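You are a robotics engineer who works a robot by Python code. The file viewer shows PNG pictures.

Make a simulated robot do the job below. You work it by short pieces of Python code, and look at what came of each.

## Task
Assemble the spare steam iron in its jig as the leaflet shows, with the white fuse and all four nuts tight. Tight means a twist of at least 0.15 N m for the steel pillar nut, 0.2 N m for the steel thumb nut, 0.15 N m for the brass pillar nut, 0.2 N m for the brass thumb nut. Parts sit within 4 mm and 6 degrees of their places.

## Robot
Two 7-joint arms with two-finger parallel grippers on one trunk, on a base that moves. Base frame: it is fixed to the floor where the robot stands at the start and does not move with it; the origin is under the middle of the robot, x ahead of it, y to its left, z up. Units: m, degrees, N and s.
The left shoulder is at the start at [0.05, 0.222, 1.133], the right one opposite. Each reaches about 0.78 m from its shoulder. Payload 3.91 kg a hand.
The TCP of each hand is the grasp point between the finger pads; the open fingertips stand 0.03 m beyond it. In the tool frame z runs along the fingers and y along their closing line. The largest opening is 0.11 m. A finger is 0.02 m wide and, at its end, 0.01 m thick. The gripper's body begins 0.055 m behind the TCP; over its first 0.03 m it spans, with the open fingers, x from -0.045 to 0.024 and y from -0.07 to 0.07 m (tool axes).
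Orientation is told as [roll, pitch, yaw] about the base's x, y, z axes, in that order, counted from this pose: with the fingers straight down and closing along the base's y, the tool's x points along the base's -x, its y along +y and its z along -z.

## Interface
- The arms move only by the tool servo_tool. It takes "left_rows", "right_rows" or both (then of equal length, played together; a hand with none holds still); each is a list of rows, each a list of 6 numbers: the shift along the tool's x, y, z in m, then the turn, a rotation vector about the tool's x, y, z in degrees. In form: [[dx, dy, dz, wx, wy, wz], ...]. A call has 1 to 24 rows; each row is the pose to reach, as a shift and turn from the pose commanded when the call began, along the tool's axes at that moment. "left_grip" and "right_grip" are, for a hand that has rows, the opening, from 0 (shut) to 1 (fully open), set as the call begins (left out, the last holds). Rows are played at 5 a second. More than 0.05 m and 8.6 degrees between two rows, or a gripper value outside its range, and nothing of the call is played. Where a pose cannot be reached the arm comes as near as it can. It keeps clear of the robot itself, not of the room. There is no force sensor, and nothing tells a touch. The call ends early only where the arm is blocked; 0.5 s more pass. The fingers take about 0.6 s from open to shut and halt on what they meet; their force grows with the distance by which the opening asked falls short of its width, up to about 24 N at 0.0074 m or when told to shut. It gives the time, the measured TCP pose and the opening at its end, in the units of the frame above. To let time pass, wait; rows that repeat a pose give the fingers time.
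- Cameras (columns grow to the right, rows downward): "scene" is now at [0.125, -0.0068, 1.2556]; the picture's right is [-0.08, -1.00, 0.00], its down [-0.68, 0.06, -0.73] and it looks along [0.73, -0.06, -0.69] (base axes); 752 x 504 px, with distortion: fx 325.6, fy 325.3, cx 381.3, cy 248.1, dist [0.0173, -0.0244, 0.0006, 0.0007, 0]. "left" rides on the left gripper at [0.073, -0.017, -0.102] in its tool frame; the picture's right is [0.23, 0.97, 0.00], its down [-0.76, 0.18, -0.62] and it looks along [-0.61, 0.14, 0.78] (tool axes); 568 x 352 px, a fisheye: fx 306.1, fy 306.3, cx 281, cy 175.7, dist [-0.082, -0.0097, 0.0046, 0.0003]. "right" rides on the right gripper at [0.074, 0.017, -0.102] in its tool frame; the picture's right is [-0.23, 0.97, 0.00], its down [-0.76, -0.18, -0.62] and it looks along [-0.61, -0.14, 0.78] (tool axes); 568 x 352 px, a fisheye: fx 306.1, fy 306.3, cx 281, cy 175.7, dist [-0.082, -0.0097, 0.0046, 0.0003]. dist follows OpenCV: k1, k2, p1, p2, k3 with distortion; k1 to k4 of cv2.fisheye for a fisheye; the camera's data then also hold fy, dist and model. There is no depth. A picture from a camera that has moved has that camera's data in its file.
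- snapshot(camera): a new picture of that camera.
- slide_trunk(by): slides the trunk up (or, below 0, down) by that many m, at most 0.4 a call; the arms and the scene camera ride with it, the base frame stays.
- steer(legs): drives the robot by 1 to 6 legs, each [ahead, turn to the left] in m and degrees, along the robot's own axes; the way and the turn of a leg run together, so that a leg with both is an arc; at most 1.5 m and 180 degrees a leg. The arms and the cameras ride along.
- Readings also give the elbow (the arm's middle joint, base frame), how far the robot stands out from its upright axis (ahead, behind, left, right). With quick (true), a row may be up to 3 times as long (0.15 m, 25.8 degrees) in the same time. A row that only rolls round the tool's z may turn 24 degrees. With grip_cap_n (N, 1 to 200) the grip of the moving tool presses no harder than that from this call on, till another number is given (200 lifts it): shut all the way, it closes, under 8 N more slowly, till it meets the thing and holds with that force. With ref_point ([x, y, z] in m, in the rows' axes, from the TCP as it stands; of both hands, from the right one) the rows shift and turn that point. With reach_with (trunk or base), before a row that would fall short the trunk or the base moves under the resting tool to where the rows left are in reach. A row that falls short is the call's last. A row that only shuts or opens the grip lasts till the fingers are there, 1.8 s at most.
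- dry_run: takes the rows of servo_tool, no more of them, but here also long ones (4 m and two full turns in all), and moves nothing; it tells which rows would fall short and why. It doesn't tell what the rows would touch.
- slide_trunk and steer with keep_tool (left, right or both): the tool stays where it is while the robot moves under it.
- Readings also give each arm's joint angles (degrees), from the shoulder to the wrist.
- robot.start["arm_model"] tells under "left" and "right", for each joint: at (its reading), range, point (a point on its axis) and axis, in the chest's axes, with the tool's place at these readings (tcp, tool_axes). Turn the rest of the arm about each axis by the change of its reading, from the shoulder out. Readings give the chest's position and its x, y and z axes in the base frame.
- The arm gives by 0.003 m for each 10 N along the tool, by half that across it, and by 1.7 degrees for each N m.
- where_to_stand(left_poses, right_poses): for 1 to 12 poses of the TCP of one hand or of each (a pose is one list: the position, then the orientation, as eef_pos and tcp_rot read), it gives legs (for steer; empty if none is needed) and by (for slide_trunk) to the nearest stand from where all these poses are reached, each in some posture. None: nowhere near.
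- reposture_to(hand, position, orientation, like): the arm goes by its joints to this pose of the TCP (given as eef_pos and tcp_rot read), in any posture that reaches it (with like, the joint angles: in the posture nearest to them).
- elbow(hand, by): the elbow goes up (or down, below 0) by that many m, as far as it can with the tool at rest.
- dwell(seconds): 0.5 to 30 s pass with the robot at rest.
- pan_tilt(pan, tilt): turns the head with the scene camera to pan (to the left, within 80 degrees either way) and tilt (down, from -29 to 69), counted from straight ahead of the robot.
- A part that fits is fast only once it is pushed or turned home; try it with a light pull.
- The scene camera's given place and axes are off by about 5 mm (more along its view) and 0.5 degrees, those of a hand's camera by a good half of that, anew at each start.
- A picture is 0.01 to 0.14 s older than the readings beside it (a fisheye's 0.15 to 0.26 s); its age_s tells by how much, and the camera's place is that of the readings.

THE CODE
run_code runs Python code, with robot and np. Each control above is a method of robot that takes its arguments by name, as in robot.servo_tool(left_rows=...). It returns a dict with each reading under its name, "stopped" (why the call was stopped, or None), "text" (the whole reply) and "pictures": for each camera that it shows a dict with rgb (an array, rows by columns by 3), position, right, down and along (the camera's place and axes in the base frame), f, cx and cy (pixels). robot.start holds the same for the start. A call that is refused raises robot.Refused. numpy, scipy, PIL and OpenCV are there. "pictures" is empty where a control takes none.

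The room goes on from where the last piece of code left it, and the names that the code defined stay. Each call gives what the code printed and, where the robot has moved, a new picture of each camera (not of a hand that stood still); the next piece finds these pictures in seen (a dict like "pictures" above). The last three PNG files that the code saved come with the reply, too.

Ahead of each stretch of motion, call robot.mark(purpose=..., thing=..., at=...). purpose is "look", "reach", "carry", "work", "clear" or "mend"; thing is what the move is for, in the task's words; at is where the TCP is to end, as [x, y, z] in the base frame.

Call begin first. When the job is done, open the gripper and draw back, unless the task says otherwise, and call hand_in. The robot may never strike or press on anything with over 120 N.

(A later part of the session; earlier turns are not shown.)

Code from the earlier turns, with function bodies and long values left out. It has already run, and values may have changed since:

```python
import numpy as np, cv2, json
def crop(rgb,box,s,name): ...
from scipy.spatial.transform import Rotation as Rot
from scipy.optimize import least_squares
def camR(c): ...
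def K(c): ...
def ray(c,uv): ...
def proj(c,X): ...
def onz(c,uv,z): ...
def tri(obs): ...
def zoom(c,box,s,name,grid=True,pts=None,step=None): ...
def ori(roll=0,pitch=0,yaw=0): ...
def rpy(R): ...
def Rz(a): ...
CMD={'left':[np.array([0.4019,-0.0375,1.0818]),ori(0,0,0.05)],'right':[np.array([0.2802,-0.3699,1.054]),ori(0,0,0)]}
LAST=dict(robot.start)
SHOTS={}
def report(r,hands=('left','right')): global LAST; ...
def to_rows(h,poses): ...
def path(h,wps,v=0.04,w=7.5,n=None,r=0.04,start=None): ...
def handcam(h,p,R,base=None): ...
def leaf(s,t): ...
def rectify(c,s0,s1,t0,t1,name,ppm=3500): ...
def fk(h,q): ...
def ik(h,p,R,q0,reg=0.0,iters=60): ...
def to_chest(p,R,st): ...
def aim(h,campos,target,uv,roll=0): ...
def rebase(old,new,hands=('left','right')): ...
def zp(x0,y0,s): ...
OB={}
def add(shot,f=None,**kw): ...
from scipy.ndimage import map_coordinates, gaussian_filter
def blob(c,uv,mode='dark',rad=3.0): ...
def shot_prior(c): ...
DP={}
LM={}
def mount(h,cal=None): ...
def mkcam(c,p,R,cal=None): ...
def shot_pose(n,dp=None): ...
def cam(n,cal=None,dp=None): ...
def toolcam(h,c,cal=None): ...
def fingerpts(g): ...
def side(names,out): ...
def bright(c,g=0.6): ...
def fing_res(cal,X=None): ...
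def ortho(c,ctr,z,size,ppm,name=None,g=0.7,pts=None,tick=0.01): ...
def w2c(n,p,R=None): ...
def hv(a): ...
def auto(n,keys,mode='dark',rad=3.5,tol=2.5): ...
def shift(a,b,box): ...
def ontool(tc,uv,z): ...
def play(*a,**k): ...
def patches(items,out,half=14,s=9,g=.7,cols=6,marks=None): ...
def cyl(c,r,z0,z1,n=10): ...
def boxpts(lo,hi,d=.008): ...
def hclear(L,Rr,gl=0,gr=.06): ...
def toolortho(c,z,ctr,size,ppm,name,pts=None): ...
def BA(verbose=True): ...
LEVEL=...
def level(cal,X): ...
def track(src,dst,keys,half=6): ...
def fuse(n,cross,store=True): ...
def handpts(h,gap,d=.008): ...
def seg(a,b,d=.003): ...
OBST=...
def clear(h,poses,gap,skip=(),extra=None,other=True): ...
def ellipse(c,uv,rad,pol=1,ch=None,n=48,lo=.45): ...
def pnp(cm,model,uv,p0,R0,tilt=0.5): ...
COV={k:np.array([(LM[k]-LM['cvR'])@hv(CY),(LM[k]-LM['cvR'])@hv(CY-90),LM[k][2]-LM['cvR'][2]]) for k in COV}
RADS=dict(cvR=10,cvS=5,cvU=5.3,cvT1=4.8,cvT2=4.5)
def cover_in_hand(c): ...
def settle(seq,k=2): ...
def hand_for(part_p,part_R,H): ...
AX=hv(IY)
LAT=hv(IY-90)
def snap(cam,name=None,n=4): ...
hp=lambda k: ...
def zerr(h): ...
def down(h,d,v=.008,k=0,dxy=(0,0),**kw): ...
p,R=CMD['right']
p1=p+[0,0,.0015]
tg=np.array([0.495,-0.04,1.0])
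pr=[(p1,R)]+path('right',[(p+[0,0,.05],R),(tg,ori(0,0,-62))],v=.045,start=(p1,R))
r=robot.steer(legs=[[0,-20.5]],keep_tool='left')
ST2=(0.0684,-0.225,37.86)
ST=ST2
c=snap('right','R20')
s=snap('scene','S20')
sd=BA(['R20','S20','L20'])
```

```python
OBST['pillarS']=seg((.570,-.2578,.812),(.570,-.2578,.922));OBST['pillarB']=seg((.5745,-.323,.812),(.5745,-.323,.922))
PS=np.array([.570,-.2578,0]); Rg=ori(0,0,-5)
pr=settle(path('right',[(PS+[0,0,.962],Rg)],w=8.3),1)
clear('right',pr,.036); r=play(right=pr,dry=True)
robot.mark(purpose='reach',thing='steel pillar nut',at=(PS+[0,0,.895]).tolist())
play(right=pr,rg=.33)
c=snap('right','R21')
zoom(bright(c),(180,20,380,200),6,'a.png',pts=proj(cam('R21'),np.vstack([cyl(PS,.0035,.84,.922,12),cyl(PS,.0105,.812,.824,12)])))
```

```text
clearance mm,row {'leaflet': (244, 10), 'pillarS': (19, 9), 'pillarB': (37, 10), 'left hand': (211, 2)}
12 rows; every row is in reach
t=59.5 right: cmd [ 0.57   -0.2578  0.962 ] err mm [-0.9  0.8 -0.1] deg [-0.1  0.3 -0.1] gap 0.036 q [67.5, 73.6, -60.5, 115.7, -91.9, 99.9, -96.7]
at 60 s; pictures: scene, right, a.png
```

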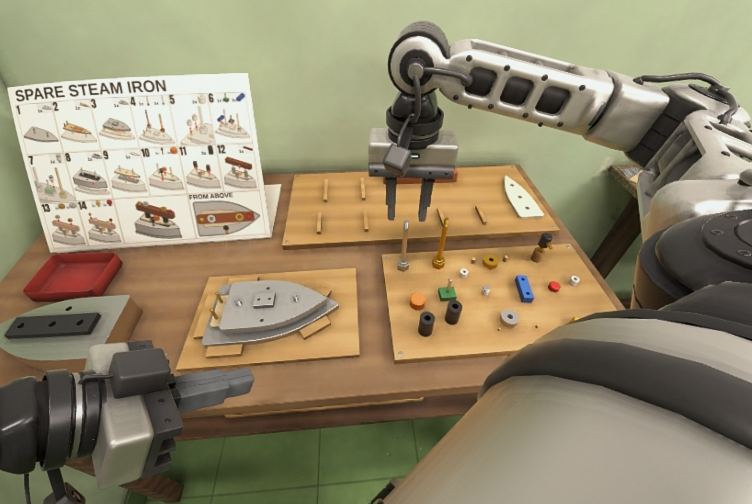

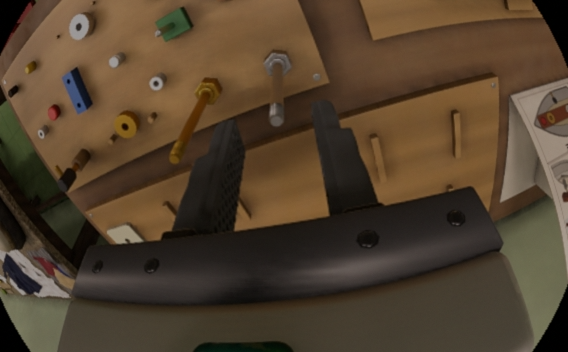

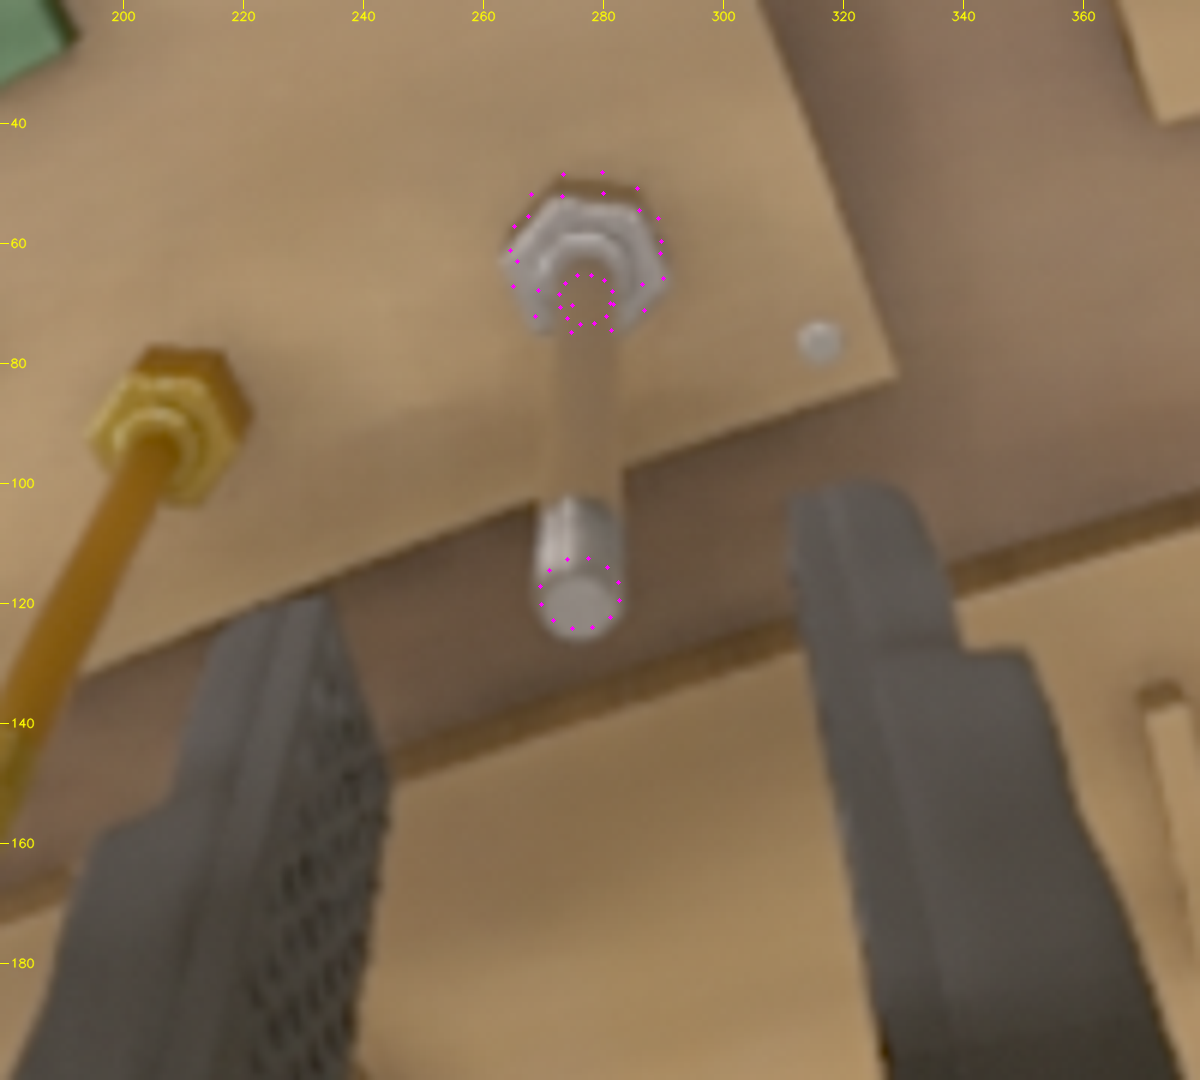

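```python
f=zp(180,20,6); add('R21',f,plS=(578,604),hxS=(585,268),hxB=(158,437))
add('R21',None,plB=(175,158.5))
auto('R21',['nsFL','fsNL'],rad=5);auto('R21',['thS','thB','bl1','bl2','bead1'],rad=3.2)
SHOTS['R21']['sig']=[.6]*3+[.2]*3
for k in['dial']: OB.pop(('R20',k)); 
sd=BA(['R21'])
for k in['plS','hxS','plB','hxB']: print(k,LM[k],np.round(sd[k],1))
PS=(LM['plS']+LM['hxS'])/2*[1,1,0]
pr=settle(path('right',[(PS+[0,0,.895],Rg)],v=.025),1)
play(right=pr)
c=snap('right','R22')
zoom(bright(c),(180,20,380,220),5,'a.png',pts=proj(cam('R22'),np.vstack([cyl(PS,.0035,.84,.923,12),cyl(PS,.0105,.812,.824,12)])))
```

```text
nsFL [315.8  76. ] [0.4 0.4]
fsNL [492.1  84.7] [ 0.9 -0.1]
thS [78.3 25.8] [-0.   0.7]
thB [124.3 125.9] [0.2 0.5]
bl1 [ 78.9 104.2] [-0.3  0.6]
bl2 [68.  80.3] [0.1 0.7]
bead1 [155.4  82.5] [0.1 0.6]
left [ 2.56 -2.85 -5.66 -0.19 -0.07 -0.47] +- [0.31 0.29 0.34 0.06 0.07 0.06]
right [-2.02  1.27  0.94 -0.34 -0.11 -0.19] +- [0.25 0.24 0.27 0.07 0.07 0.06]
scene [-1.41  0.77 -3.9  -0.15  0.39 -0.36] +- [0.7  0.73 0.65 0.09 0.08 0.08]
R21 [-0.36  0.28 -0.57 -0.12 -0.08 -0.13] rms 0.30 []
plS [ 0.57   -0.2578  0.9221] [0.3 0.3 0.6]
hxS [ 0.5703 -0.2582  0.8246] [0.4 0.3 0.7]
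plB [ 0.5746 -0.323   0.9214] [0.5 0.4 0.5]
hxB [ 0.5732 -0.3231  0.8246] [0.6 0.5 1. ]
t=60.9 right: cmd [ 0.5701 -0.258   0.895 ] err mm [0.8 1.1 0.2] deg [-0.1  0.1 -0.2] gap 0.036 q [59.6, 73.4, -64.6, 115.0, -99.0, 90.0, -97.3]
at 61 s; pictures: scene, right, a.png
```

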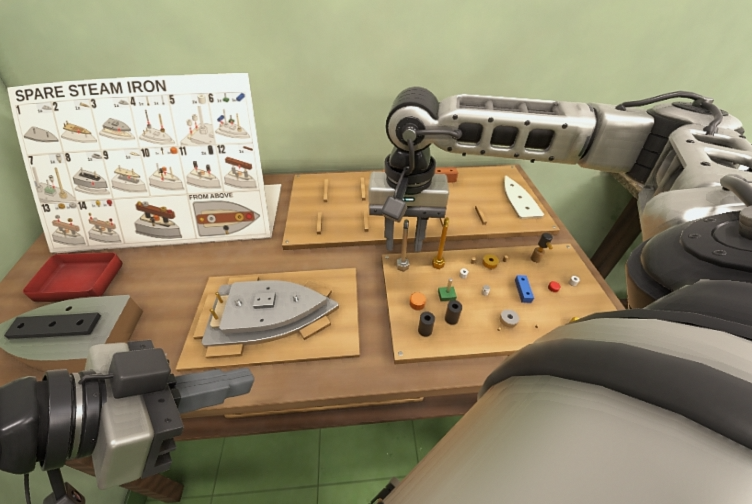

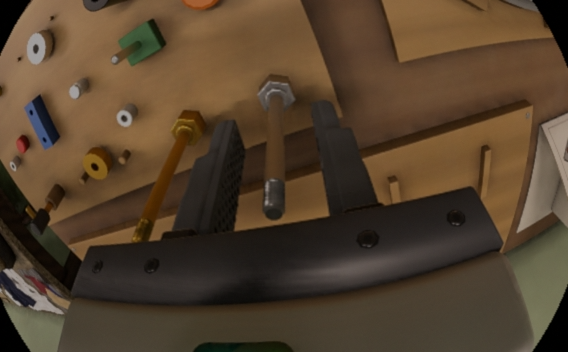

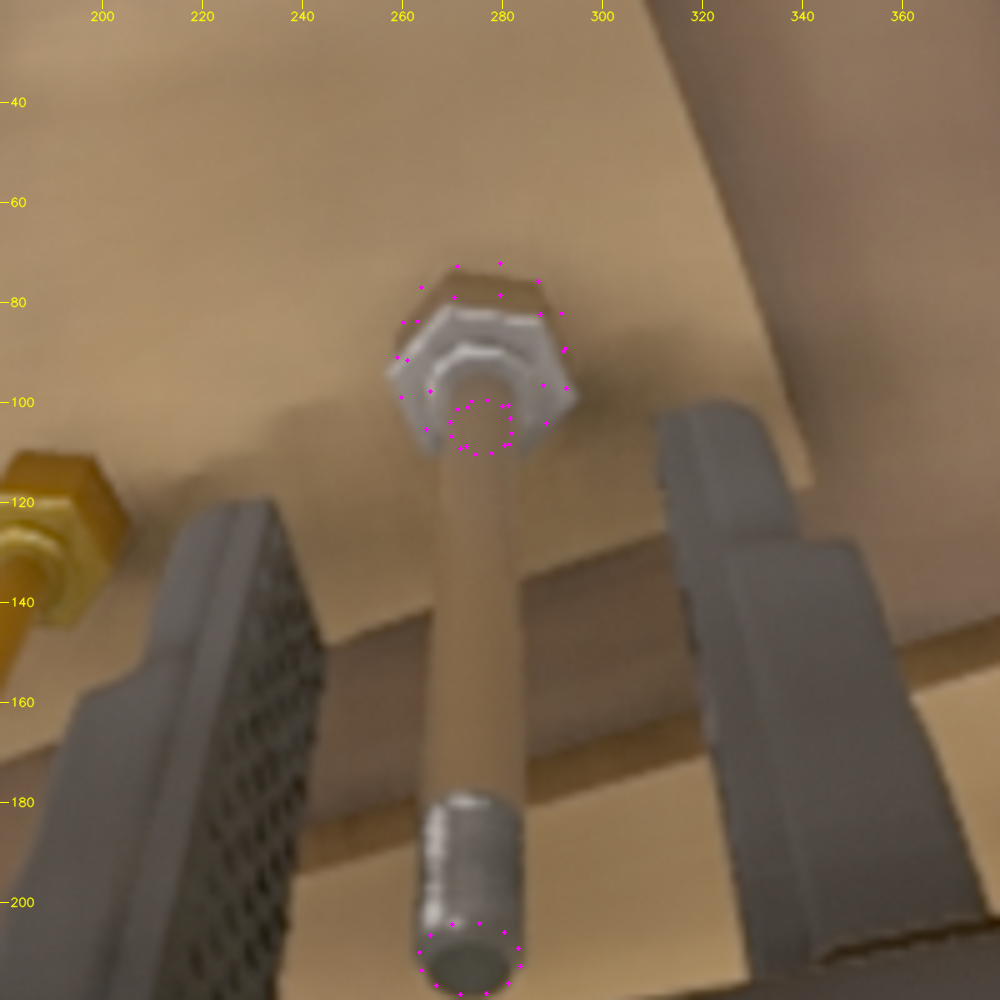

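```python
play(right=[tuple(CMD['right'])],rg=0)
c=snap('right','R23'); tc=toolcam('right',c)
zoom(bright(c),(235,60,315,230),8,'a.png',pts=proj(tc,np.vstack([cyl((0,0),.0035,-.027,-.027,12),cyl((0,0),.0113,.083,.071,12)])))
```

```text
t=61.7 right: cmd [ 0.5701 -0.258   0.895 ] err mm [0.9 0.8 0.2] deg [ 0.   0.1 -0.2] gap 0.0073 q [59.6, 73.5, -64.6, 115.0, -99.0, 90.0, -97.4]
at 62 s; pictures: scene, right, a.png
```

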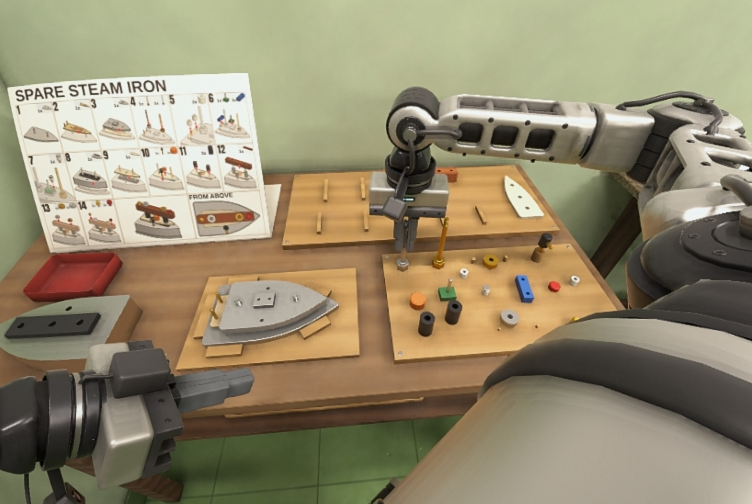

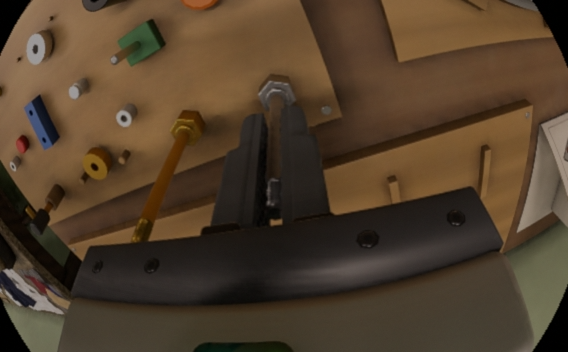

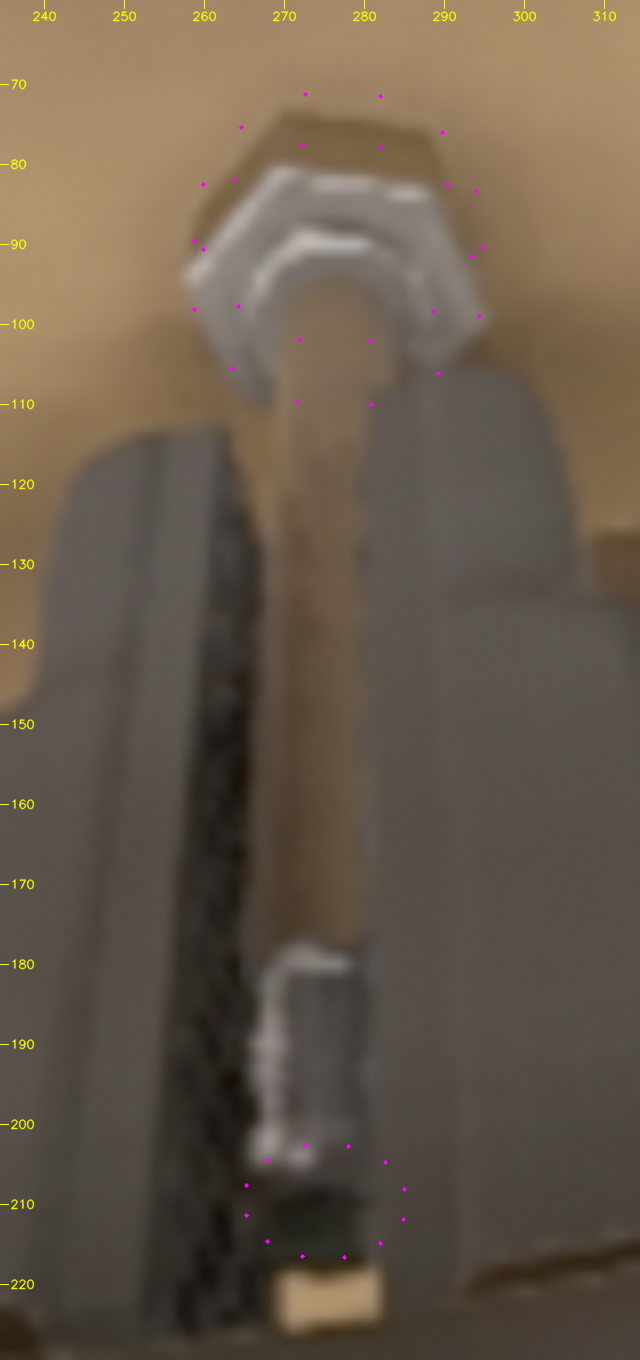

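```python
def hexfit(tc,top,bot,zb,a0,R0_=.0112):
    # top/bot: {corner index: pixel}
    def f(x):
        r=[]
        for d,z in((top,zb-x[4]*1e-3),(bot,zb)):
            for i,uv in d.items():
                a=np.radians(x[3]+60*i); r.append(proj(tc,[x[0]*1e-3+x[2]*1e-3*np.cos(a),x[1]*1e-3+x[2]*1e-3*np.sin(a),z])-uv)
        return np.concatenate(r)
    s=least_squares(f,[0,0,R0_*1e3,a0,12]); print('hex x,y,R,ang,h',np.round(s.x,2),np.round(s.fun,1)); return s.x
hx=hexfit(tc,{-1:(257.3,94.5),0:(269,80.3),1:(288.3,83),2:(295.3,99)},{0:(269.7,73.3),1:(288,75.5)},.0827,-10)
print('top',ontool(tc,(273.6,212.5),-.027)*1e3)
HP_=np.array([hx[0]*1e-3,hx[1]*1e-3,.0827])
SR=LM['sRt']*[1,1,0];SF=LM['sFt']*[1,1,0]
for y in(70,80,90):
    print(y,ik('right',*to_chest(SR+[0,0,.93],ori(0,0,y),ST+(1.133,)),LAST['right_joint angles'],reg=0)[0])
```

```text
hex x,y,R,ang,h [-0.89 -0.42 11.62 -8.78 13.26] [ 0.1 -0.1 -0.   0.1  0.1 -0.1  0.   0.1 -0.1 -0.1 -0.2  0.1]
top [ -1.1442  -0.8286 -27.    ]
70 [  75.0888   22.5171  -72.1443   90.1378 -104.0246  101.7168 -148.1193]
80 [  75.3967   22.6081  -72.5694   90.1383 -103.7118  101.4181 -158.0442]
90 [  75.8043   22.7247  -73.1314   90.1386 -103.3003  101.0233 -167.9478]
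at 62 s; pictures: none, as the robot has not moved
```

```python
HP_=np.array([-.0009,-.0002,.0827])
def at(X,yaw,H,R=None):
    R=ori(0,0,yaw) if R is None else R; return (np.array(X)-R@H,R)
p,R=CMD['right']; T_=at(SR+[0,0,.850],85,HP_)
pr=settle(path('right',[(p+[0,0,.045],R),([0.545,-0.19,0.96],ori(0,0,20)),(T_[0]+[0,0,.025],T_[1]),T_],w=8.3,r=.03))
clear('right',pr,.008,skip=['pillarS']); r=play(right=pr,dry=True)
robot.mark(purpose='carry',thing='steel pillar nut',at=T_[0].tolist())
play(right=pr); OBST.pop('pillarS')
c=snap('right','R24');l=snap('left','L24'); pe,Re=shot_pose('R24')
def hexpts(ctr,a0,R_,z0,z1): return np.array([[ctr[0]+R_*np.cos(np.radians(a0+60*i)),ctr[1]+R_*np.sin(np.radians(a0+60*i)),z] for z in(z0,z1) for i in range(6)])
HX=hexpts(HP_,hx[3],.0116,.0827,.0695)
track('L20','L24',['bA','bB','bC','bD','jNR','jNL','jFL','fbNL','fsNL','lfC']); DP['L24']=DP['L20'].copy(); print([np.round(OB[('L24',k)]-OB[('L20',k)],2) for s_,k in OB if s_=='L24'])
zoom(l,(430,105,510,200),10,'a.png',pts=proj(cam('L24'),np.vstack([HX@Re.T+pe,cyl(SR,.0035,.8355,.8469)])))
zoom(bright(c),(120,0,450,240),4.5,'b.png',pts=proj(cam('R24'),np.vstack([HX@Re.T+pe,[LM[k] for k in['pN','pF','bA','bB','jNL','jFL']]])))
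```

```text
clearance mm,row {'leaflet': (183, 10), 'pillarB': (32, 0), 'left hand': (41, 14)}
17 rows; every row is in reach
t=65.2 right: cmd [0.4805 0.0026 0.9327] err mm [-0.4  0.4  0. ] deg [ 0.2  0.2 -0.3] gap 0.0073 q [81.9, 24.2, -80.3, 90.6, -97.3, 96.1, -161.5]
lost jFL 0.91
lost fbNL 0.89
lost fsNL 0.91
lost lfC 0.95
[array([-0.43,  0.22]), array([-0.57,  0.37]), array([-0.53,  0.01]), array([-0.45, -0.06]), array([-0.6 ,  0.68])]
at 65 s; pictures: scene, right, a.png, b.png
```

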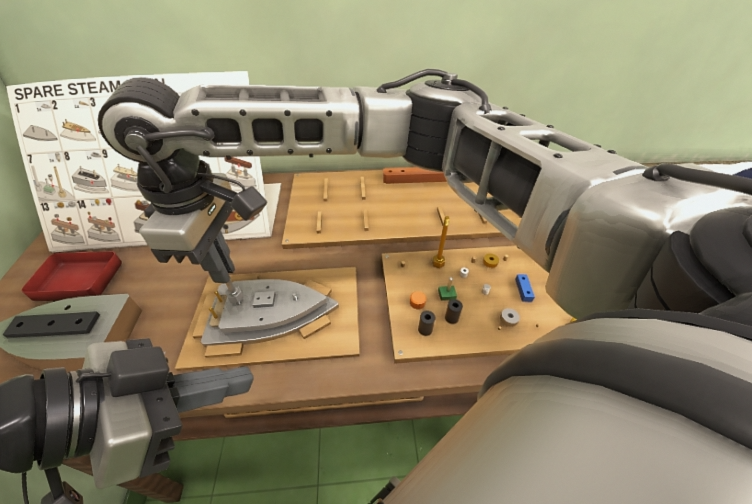

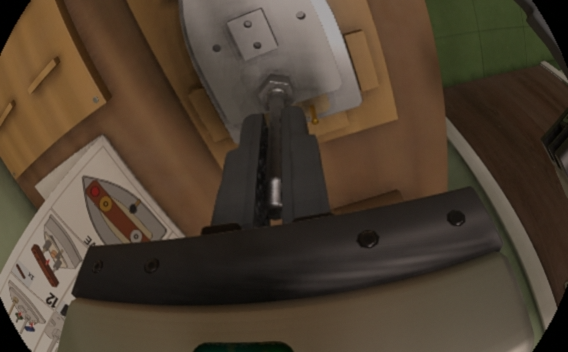

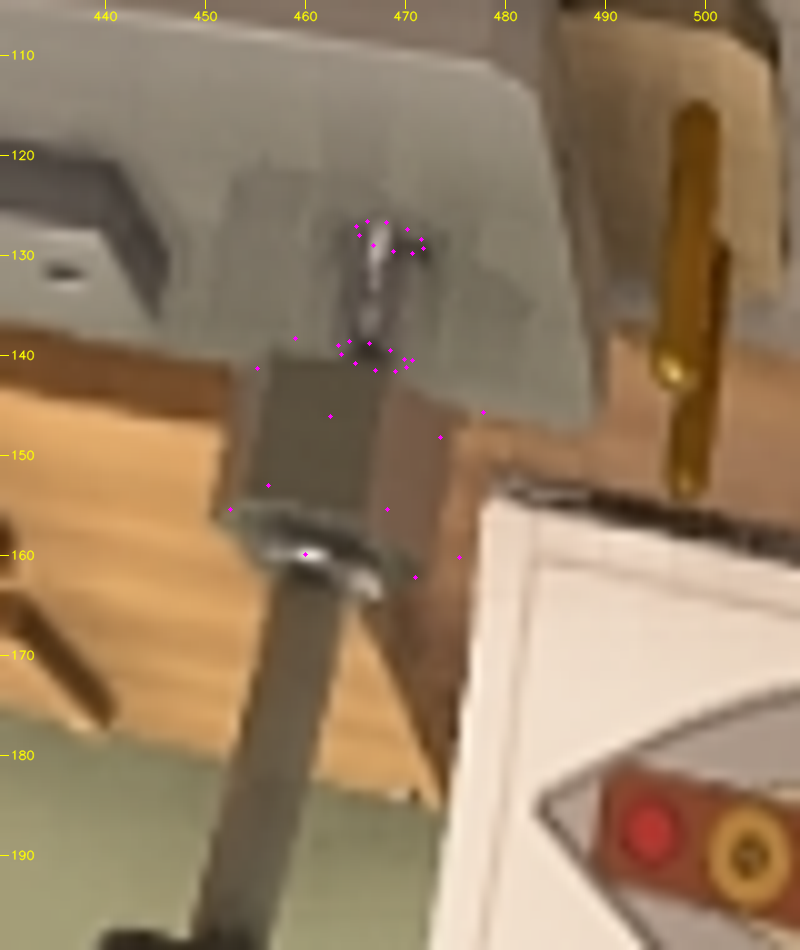

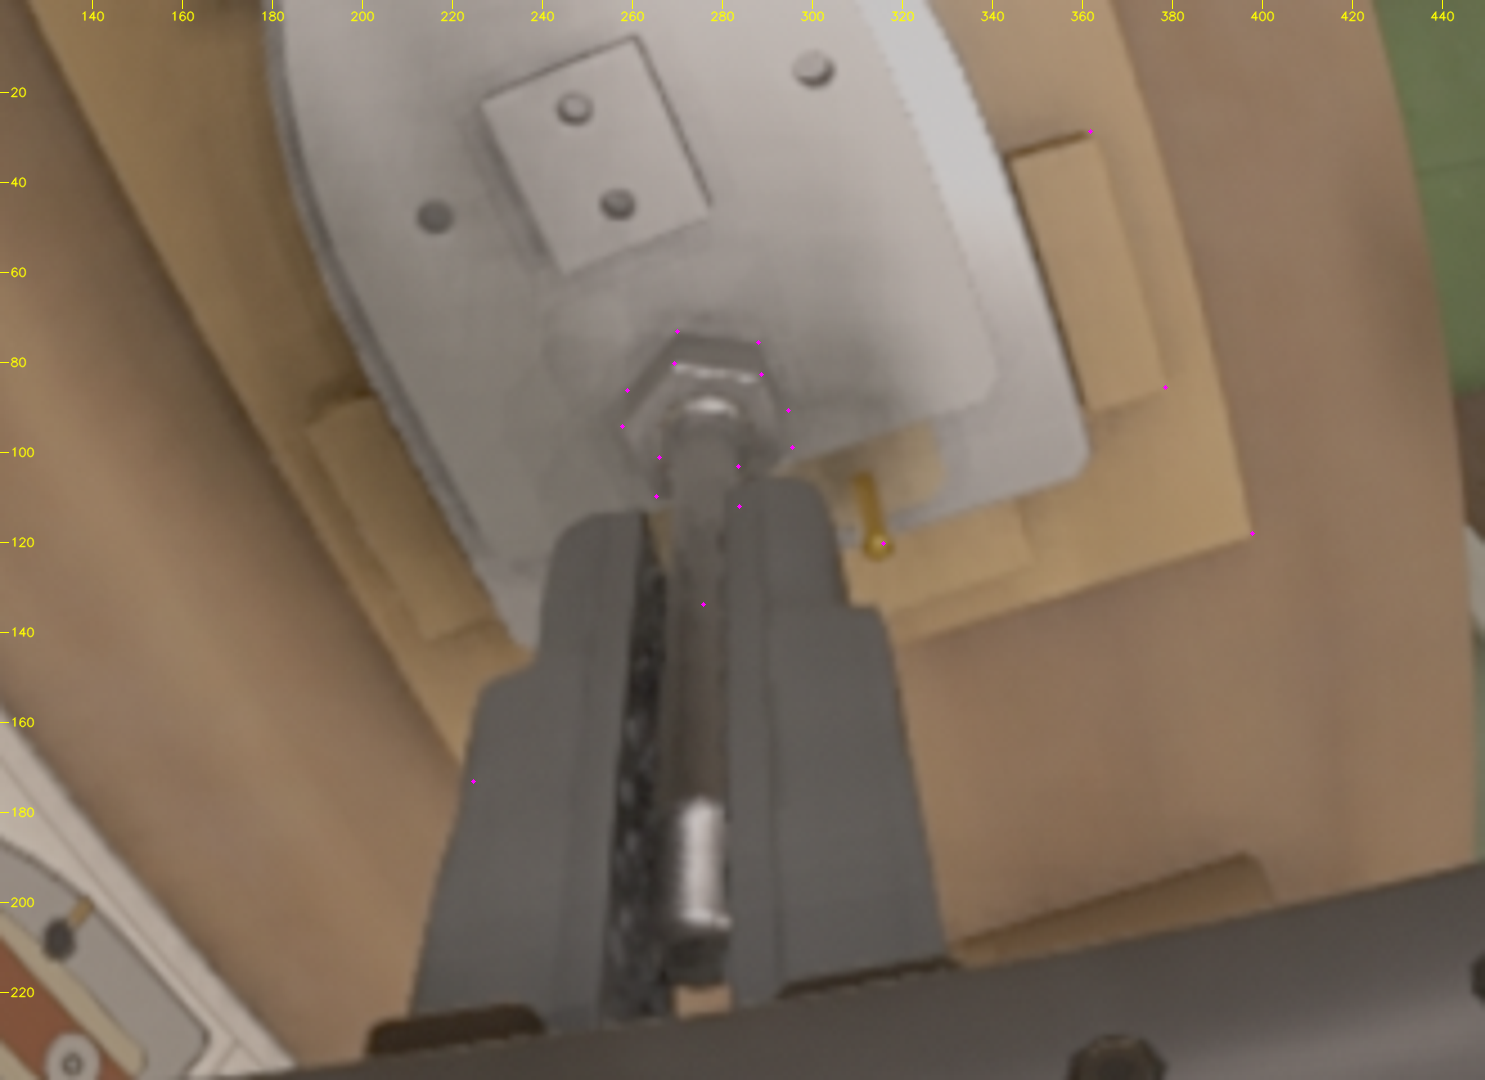

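```python
f=zp(120,0,4.5)
for k,(p,rad) in dict(cU=((435,216),3.8),cS=((813,69),4.2),cT1=((617,204),3.6),cT2=((574,108),3.6)).items(): OB[('R24',k)]=ellipse(c,f(*p),rad,lo=.8); print(k,np.round(OB[('R24',k)]-f(*p),2))
add('R24',f,bA=(1091,137),bB=(1165,388),jNL=(1251,538),pN=(878,545)); auto('R24',['fsNL'],rad=4)
c18=SHOTS['R18']
for k,k2 in dict(cU='cvU',cS='cvS',cT1='cvT1',cT2='cvT2').items():
    OB[('R18',k)]=ellipse(c18,OB[('R15',k2)]+[1.3,2.5],RADS[k2],lo=.5)
    LM[k]=SR+AX*COV[k2][0]+LAT*COV[k2][1]+[0,0,.8355+COV[k2][2]]
auto('R18',['fsNL'],rad=6); OB[('R18','pN')]=ellipse(c18,(194,33),4,pol=-1,ch=(0,0,1));OB[('R18','pF')]=ellipse(c18,(275,11),4,pol=-1,ch=(0,0,1))
SHOTS['R18']['sig']=[.5,.5,1.,.15,.15,.15]
auto('S20',['cU','cS'],rad=2.5)
fL=zp(430,105,10); add('L24',fL,pN=(674,373),pF=(687,489),cT1=(62,272))
LEVEL+=[['cU','cS'],['cT1','cT2']];EXK=[k for g in LEVEL for k in g]
sd=BA(['R24','L24','R18'])
for k in['cU','cS','cT1','cT2','pN','pF','sRt','sFt']: print(k,LM[k],np.round(sd[k],1),(LM[k]-LM['sRt'])@np.array([AX,LAT]).T*1e3)
pe,Re=shot_pose('R24'); U=proj(cam('L24'),HX@Re.T+pe); print(np.round(U,1))
def near(U,uv): return int(np.argmin(np.linalg.norm(U-uv,axis=1)))
seen_=[(456.7,139.8),(468,142.5),(475.1,146.5),(455.3,155.3),(466,158.3)]
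cr=[('L24',HX[near(U,np.array(u)+[1.5,-1.5])],u) for u in seen_]
pe,Re=fuse('R24',cr,store=False); print('nut-stud',(pe+Re@HP_-LM['sRt'])*1e3)
pe,Re=shot_pose('R24'); print('nut-stud by hand camera alone',(pe+Re@HP_-LM['sRt'])*1e3)
```

```text
cU [0.15 0.29]
cS [ 0.11 -0.01]
cT1 [0.2  0.11]
cT2 [0.26 0.2 ]
fsNL [95.  98.2] [0.4 1. ]
fsNL [510.7 116.2] [-0.6 -0. ]
cU [267.6 288.4] [ 0.  -0.5]
cS [261.4 320.6] [-0.1 -0.8]
left [ 2.68 -2.82 -5.73 -0.19 -0.08 -0.47] +- [0.3  0.29 0.31 0.06 0.07 0.06]
right [-1.99  1.5   0.75 -0.3  -0.08 -0.18] +- [0.24 0.21 0.26 0.06 0.07 0.06]
scene [-1.52  0.86 -4.2  -0.14  0.39 -0.36] +- [0.69 0.72 0.62 0.09 0.08 0.08]
L24 [ 0.09  0.22 -0.33  0.01  0.04  0.05] rms 0.23 []
R18 [ 0.06  0.12  0.9  -0.02  0.05  0.11] rms 0.15 []
R24 [-0.31 -0.31  0.01 -0.06  0.02 -0.03] rms 0.34 []
cU [ 0.5102 -0.0342  0.8359] [0.2 0.2 0.4] [-39.3143  27.5477]
cS [ 0.4506 -0.0376  0.8359] [0.2 0.3 0.4] [-39.5818 -32.098 ]
cT1 [ 0.4829 -0.0279  0.8439] [0.2 0.2 0.3] [-31.5445   0.6584]
cT2 [ 0.4837 -0.0437  0.8438] [0.2 0.3 0.4] [-47.3858   0.6609]
pN [0.4631 0.0353 0.8484] [0.2 0.2 0.3] [ 32.5801 -15.878 ]
pF [0.4929 0.0371 0.8485] [0.2 0.2 0.3] [32.8179 13.975 ]
sRt [0.4807 0.0036 0.8471] [0.3 0.3 0.3] [0. 0.]
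sFt [ 0.4852 -0.0828  0.8471] [0.3 0.3 0.3] [-86.4788   0.0504]
[[454.  140.9]
 [457.8 138. ]
 [469.5 140.2]
 [476.6 145.3]
 [472.3 147.9]
 [461.4 145.7]
 [451.4 155. ]
 [455.2 152.7]
 [467.  155.1]
 [474.2 159.8]
 [469.9 161.9]
 [458.8 159.5]]
R24 dp [-0.06 -0.33  1.93 -0.4   0.21 -0.09] res [ 1.6  0.1 -0.1  0.9  1.  -0.1  0.7  0.6 -1.9 -0.1 -1.6  0.9 -1.1 -1.3  0.5 -0.5  1.9 -0.3  0.6  0.8  2.  -0.7  2.1  2.  -2.9 -1.4  0.6 -3.1]
nut-stud [-0.5549 -0.6853  4.8722]
nut-stud by hand camera alone [-0.5352 -0.1754  2.9597]
at 65 s; pictures: none, as the robot has not moved
```

```python
HP_=np.array([-.0003,-.0002,.081])
robot.mark(purpose='work',thing='steel pillar nut',at=(CMD['right'][0]-[0,0,.016]).tolist())
down('right',.008,v=.003,dxy=(.0006,.0007),k=1)
l=snap('left','L25'); zoom(l,(430,105,510,200),8,'a.png')
```

```text
t=66.3 right: cmd [0.4811 0.0033 0.9247] err mm [0.2 0.5 0.6] deg [0.2 0.2 0.1] gap 0.0073 q [81.2, 24.1, -80.8, 90.1, -98.0, 95.2, -162.3]
at 66 s; pictures: scene, right, a.png
```

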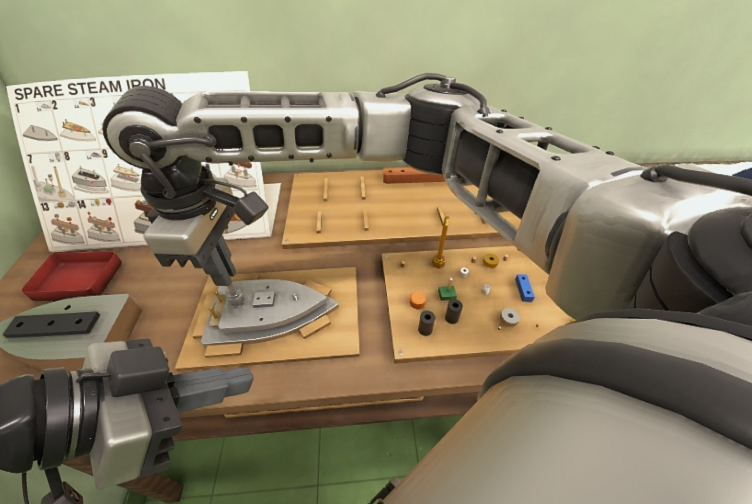

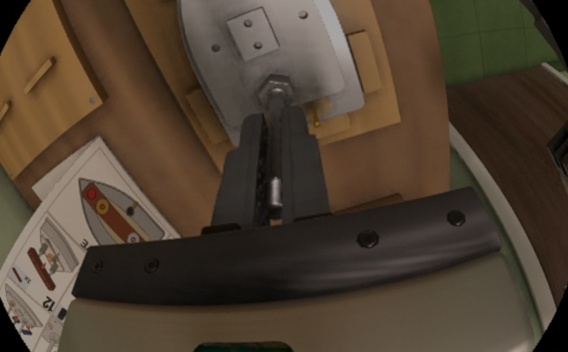

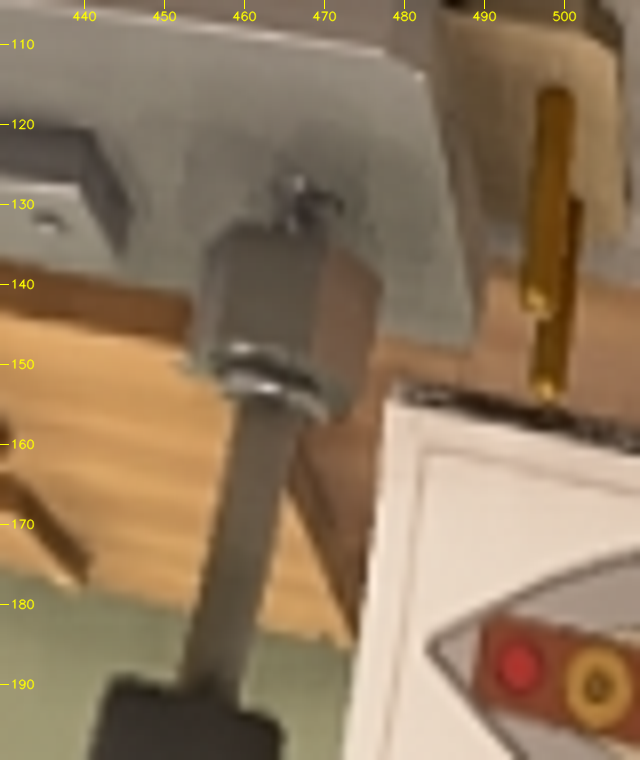

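```python
def nutz(n,ref='L25',box=(452,128,480,160)):
    return shift(SHOTS[ref],SHOTS[n],box)
down('right',.003,v=.003,k=2)
l=snap('left','L26'); print(shift(SHOTS['L25'],l,(440,182,470,200)),shift(SHOTS['L25'],l,(440,50,520,100)));zoom(l,(430,105,510,200),8,'a.png')
```

```text
t=67.2 right: cmd [0.4811 0.0033 0.9217] err mm [0.  1.7 1.3] deg [0.2 0.1 0.1] gap 0.0074 q [81.0, 24.0, -81.0, 90.0, -98.2, 95.0, -162.2]
[ 1.1278 -2.8829] [-0.0246  0.0056]
at 67 s; pictures: scene, a.png
```

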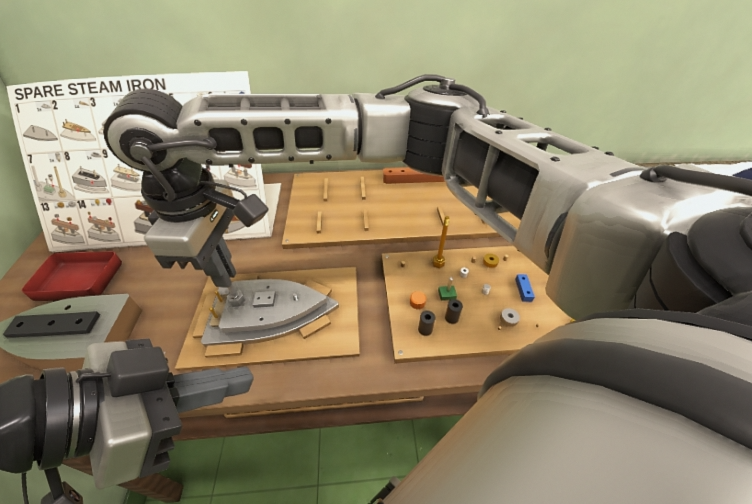

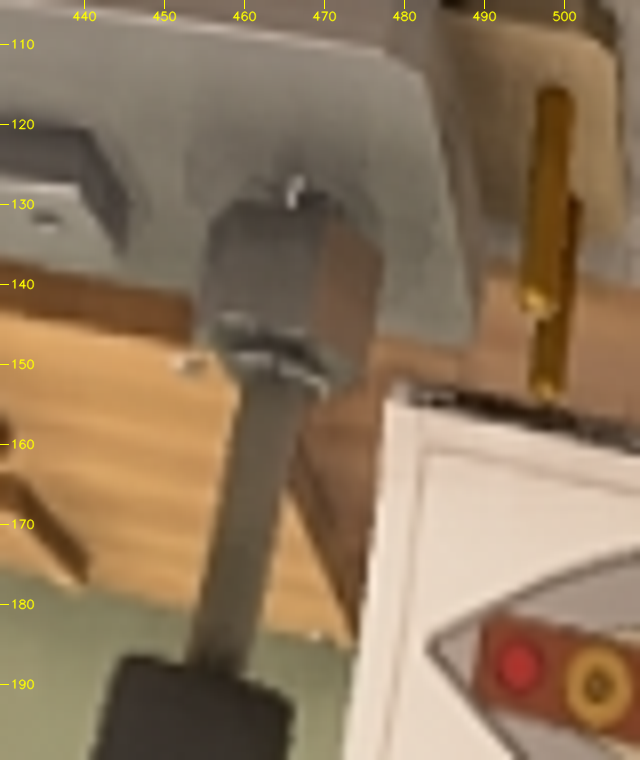

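```python
def roll(h,ang,dz=0,H=(0,0,0),step=22,ease=True):
    """turn clockwise from above by ang about the vertical through the tool point H, sinking by dz"""
    p,R=CMD[h]; ctr=p+R@np.array(H)
    n=max(2,int(np.ceil(abs(ang)/step))+(1 if ease else 0)); t=np.arange(1,n+1)/n; a=min(.5,1/n)
    s=np.where(t<a,t*t/(2*a),np.where(t>1-a,1-a-(1-t)**2/(2*a),t-a/2))/(1-a) if ease else t
    return [(ctr+Rz(-ang*x)@(p-ctr)-[0,0,dz*x],Rz(-ang*x)@R) for x in s]
pr=roll('right',324,.0025)
clear('right',pr,.02)
try:
    r=play(right=pr,dry=True)
    if 'every row' in r['text']:
        play(right=settle(pr,1))
        l=snap('left','L27');c=snap('right','R27'); zoom(l,(430,105,510,200),8,'t1.jpg');zoom(bright(c),(235,45,315,140),8,'t2.jpg');side(['t1.jpg','t2.jpg'],'a.png')
except robot.Refused as e: print('refused',e)
```

```text
clearance mm,row {'leaflet': (167, 11), 'pillarB': (245, 15), 'left hand': (20, 3)}
16 rows; every row is in reach
t=70.8 right: cmd [0.4811 0.0033 0.9192] err mm [-0.9  0.6  3. ] deg [ 0.1 -0.  -0.2] gap 0.0074 q [73.0, 22.2, -70.9, 90.0, -106.1, 101.9, 160.4]
at 71 s; pictures: scene, right, a.png
```

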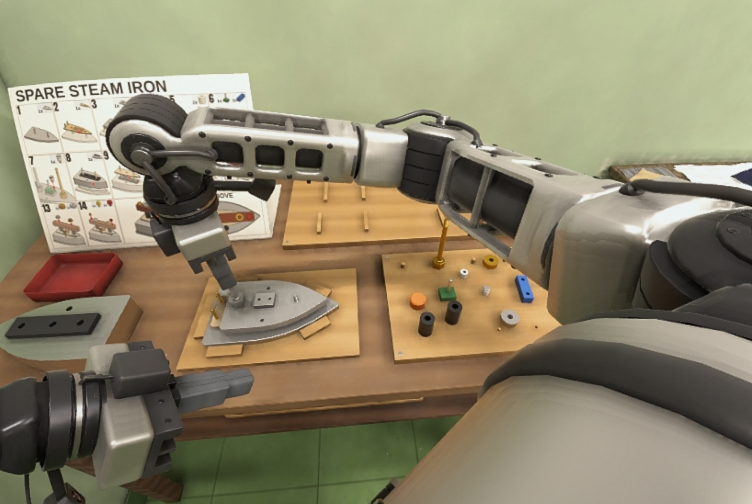

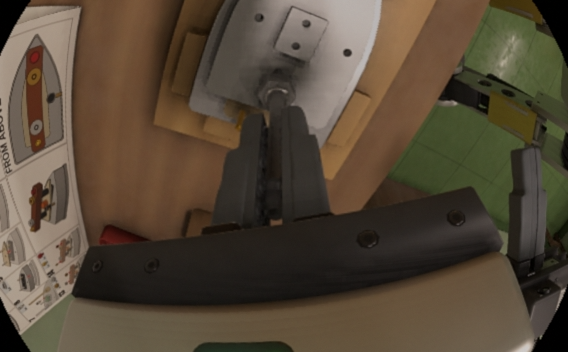

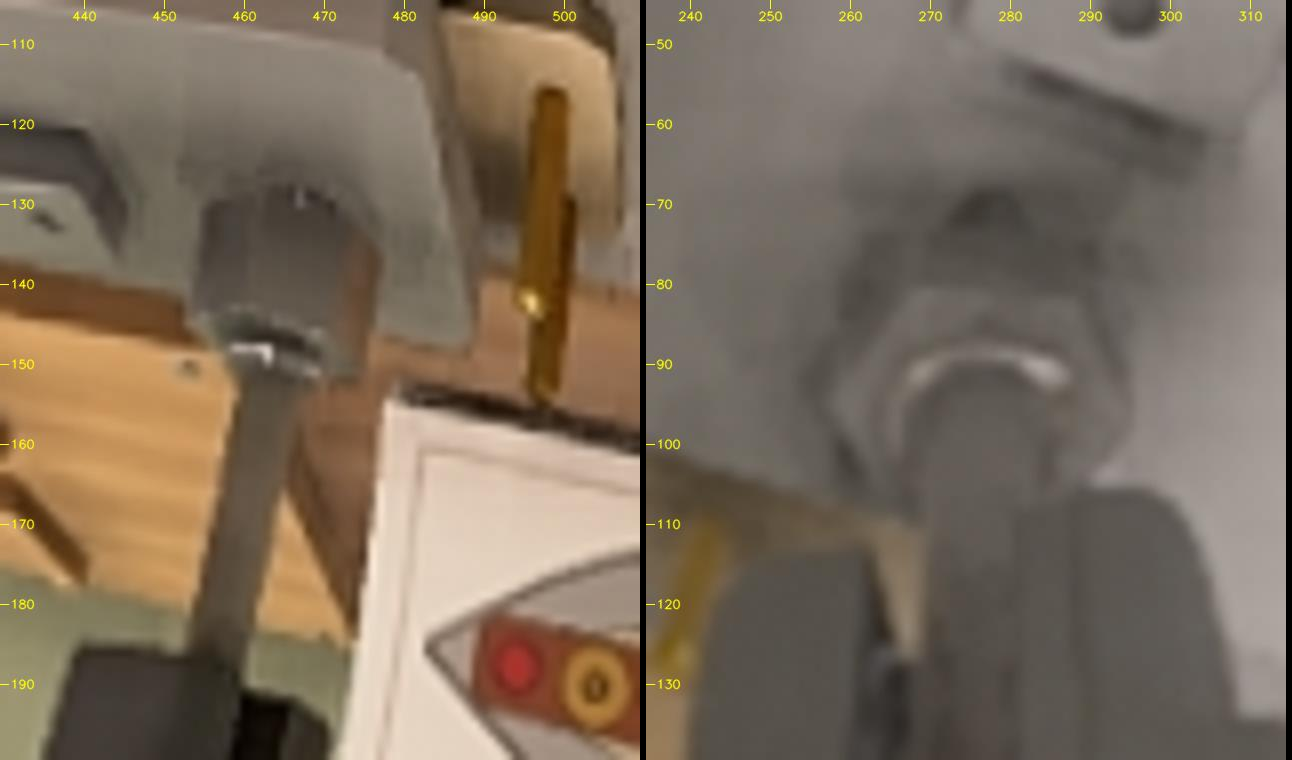

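```python
def rewind(h,ang,up=0,dxy=(0,0),opening=.16):
    p,R=CMD[h]; p1=p+[dxy[0],dxy[1],up]
    seq=[(p1,R)]+[(a-p+p1,b) for a,b in roll(h,-ang,0,step=23)]
    return play(**{h:seq,h[0]+'g':opening})
def stroke(h,ang,dz,k=1,**kw):
    p,R=CMD[h]
    return play(**{h:settle([(p,R)]+roll(h,ang,dz,step=23),k),h[0]+'g':0},**kw)
ims=[]
for i in range(3):
    rewind('right',324,up=.0025 if i==0 else .001,dxy=(-.0002,.0004) if i==0 else (0,0))
    stroke('right',324,.0013)
    l=snap('left',f'L28{i}');c=snap('right',f'R28{i}'); zoom(l,(445,112,490,165),8,f't{i}.jpg');zoom(bright(c),(250,60,305,113),8,f'u{i}.jpg')
    if zerr('right')>3: break
side([f't{j}.jpg' for j in range(i+1)],'a.png');side([f'u{j}.jpg' for j in range(i+1)],'b.png')
```

```text
t=74.5 right: cmd [0.4809 0.0037 0.9217] err mm [-0.5  0.1  0.5] deg [0.4 0.3 0. ] gap 0.0174 q [84.0, 24.4, -85.9, 89.9, -95.2, 91.2, -161.9]
t=78.7 right: cmd [0.4809 0.0037 0.9204] err mm [0.4 1.  0. ] deg [ 0.2  0.  -0.4] gap 0.0073 q [73.1, 22.2, -71.2, 89.9, -106.0, 101.7, 160.7]
t=82.4 right: cmd [0.4809 0.0037 0.9214] err mm [ 0.1  0.8 -0.5] deg [0.1 0.1 0.2] gap 0.0172 q [84.2, 24.3, -86.2, 90.0, -95.3, 91.2, -161.8]
t=86.4 right: cmd [0.4809 0.0037 0.9201] err mm [ 0.4  0.8 -0.1] deg [ 0.   0.  -0.1] gap 0.0073 q [73.2, 22.3, -71.4, 89.9, -105.8, 101.5, 160.4]
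t=90.1 right: cmd [0.4809 0.0037 0.9211] err mm [ 0.5  0.6 -0.2] deg [-0.1  0.4  0.2] gap 0.0172 q [84.1, 24.2, -86.1, 89.6, -95.0, 91.4, -162.1]
t=94.1 right: cmd [0.4809 0.0037 0.9198] err mm [0.  0.1 0.1] deg [-0.1 -0.1 -0. ] gap 0.0072 q [73.3, 22.2, -71.5, 89.8, -105.8, 101.6, 160.2]
at 94 s; pictures: scene, a.png, b.png
```

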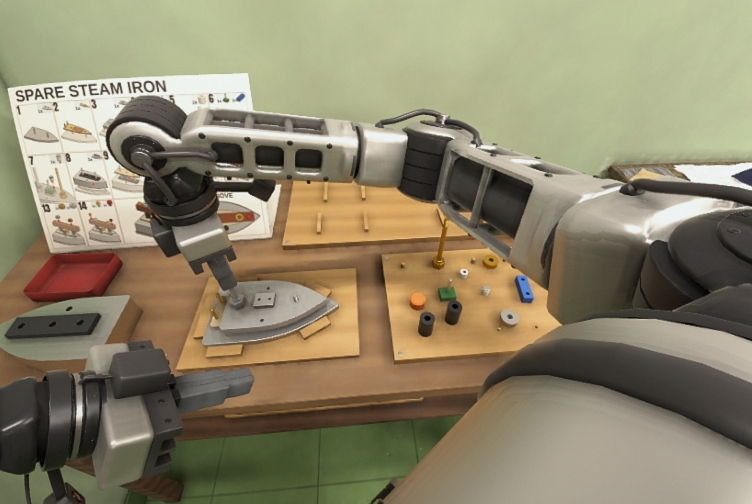

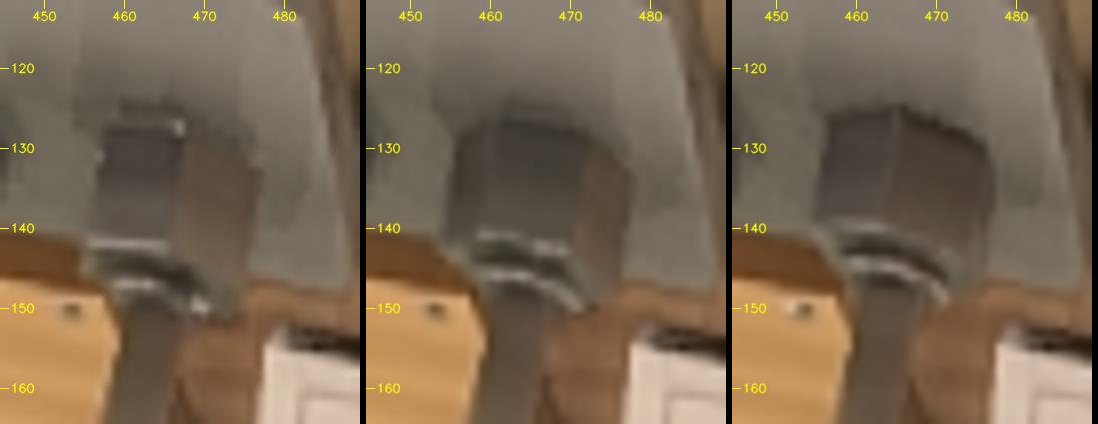

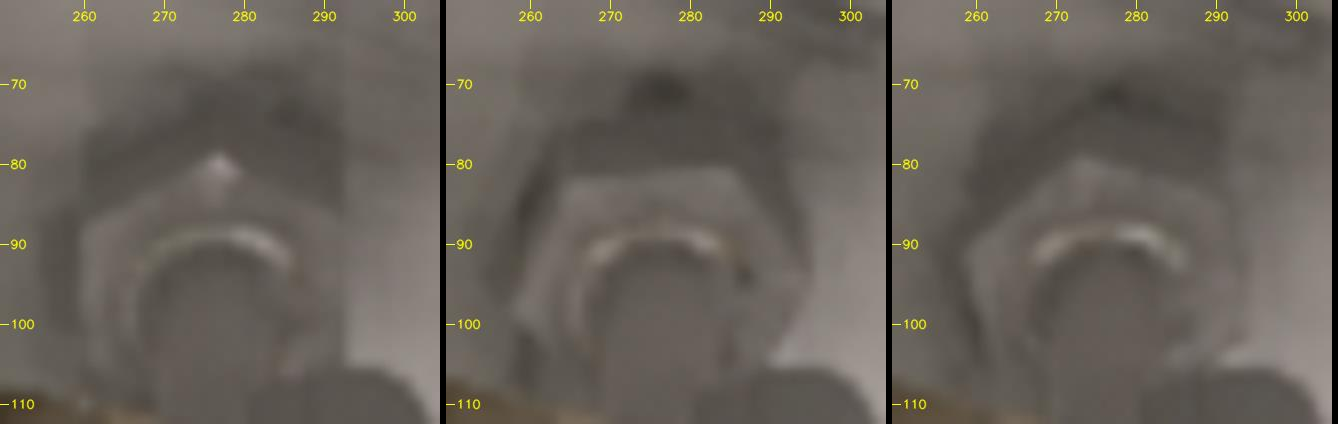

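```python
rewind('right',324,up=.001)
stroke('right',324,.0012,k=2)
l=snap('left','L29',n=8);c=snap('right','R29',n=8); zoom(l,(445,112,490,165),8,'t1.jpg');zoom(bright(c),(250,60,305,113),8,'t2.jpg');side(['t1.jpg','t2.jpg'],'a.png')
GM={}
def gmask(c):
    m=np.zeros(c['rgb'].shape[:2],np.uint8); m[4:175,45:520]=1; m[60:,195:345]=0; return m
def campose_delta(a,b,z=.81,mask=None):
    """6-dof change of the tool between two pictures, from the texture of the table plane"""
    A_=gaussian_filter(a['f32'].mean(2),1.);B_=gaussian_filter(b['f32'].mean(2),1.)
    m=gmask(a) if mask is None else mask
    gy,gx=np.gradient(A_);g=np.hypot(gx,gy)*m
    p,R=a['tcp'];ca=mkcam(a,p,R)
    vv,uu=np.where(g>np.percentile(g[m>0],88)); d=ray(ca,np.c_[uu,vv]); ok=d[:,2]<-.15
    X=onz(ca,np.c_[uu,vv][ok],z);uu=uu[ok];vv=vv[ok]; ok=(X[:,0]>.385)&(X[:,0]<.9)&(np.abs(X[:,1]+.1)<.5); X=X[ok];uu=uu[ok];vv=vv[ok]
    Ah=A_-gaussian_filter(A_,5);Bh=B_-gaussian_filter(B_,5); ia=Ah[vv,uu]
    pb,Rb=b['tcp']
    def f(x):
        q=proj(mkcam(a,pb+x[:3]*1e-3,Rot.from_rotvec(np.radians(x[3:6])).as_matrix()@Rb),X)
        return np.r_[map_coordinates(Bh,[q[:,1],q[:,0]],order=1,mode='nearest')*(1+x[6])-ia,x[:3]*2,x[3:5]*10]
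    s=least_squares(f,np.zeros(7),loss='soft_l1',f_scale=1.5,diff_step=None,x_scale=[1,1,1,.3,.3,.3,.1],jac=lambda x:np.array([(f(x+e)-f(x-e))/.04 for e in np.eye(7)*.02]).T)
    return np.round(s.x[:6],3),len(X),round(float(np.sqrt(np.mean(s.fun**2))),2)
for n in['R27','R281','R282','R29']: print(n,campose_delta(SHOTS['R280'],SHOTS[n]))
```

```text
t=97.8 right: cmd [0.4809 0.0037 0.9208] err mm [ 0.6 -0.7 -1.3] deg [ 0.2  0.4 -0.1] gap 0.0176 q [84.0, 24.5, -86.1, 89.9, -95.1, 91.1, -161.9]
t=101.9 right: cmd [0.4809 0.0037 0.9196] err mm [-0.2  1.2  0.5] deg [ 0.1 -0.2 -0. ] gap 0.007 q [73.3, 22.1, -71.5, 89.8, -105.9, 101.6, 160.4]
R27 (array([0.818, 0.6  , 2.487, 0.139, 0.279, 6.343]), 5817, 5.3)
R281 (array([ 1.139, -0.058,  0.184,  0.054,  0.287,  5.501]), 5817, 4.73)
R282 (array([ 1.122, -0.123,  0.316, -0.075,  0.206,  5.27 ]), 5817, 4.78)
R29 (array([-0.379,  0.778,  0.718, -0.084, -0.118, -0.006]), 5817, 1.51)
at 102 s; pictures: scene, a.png
```

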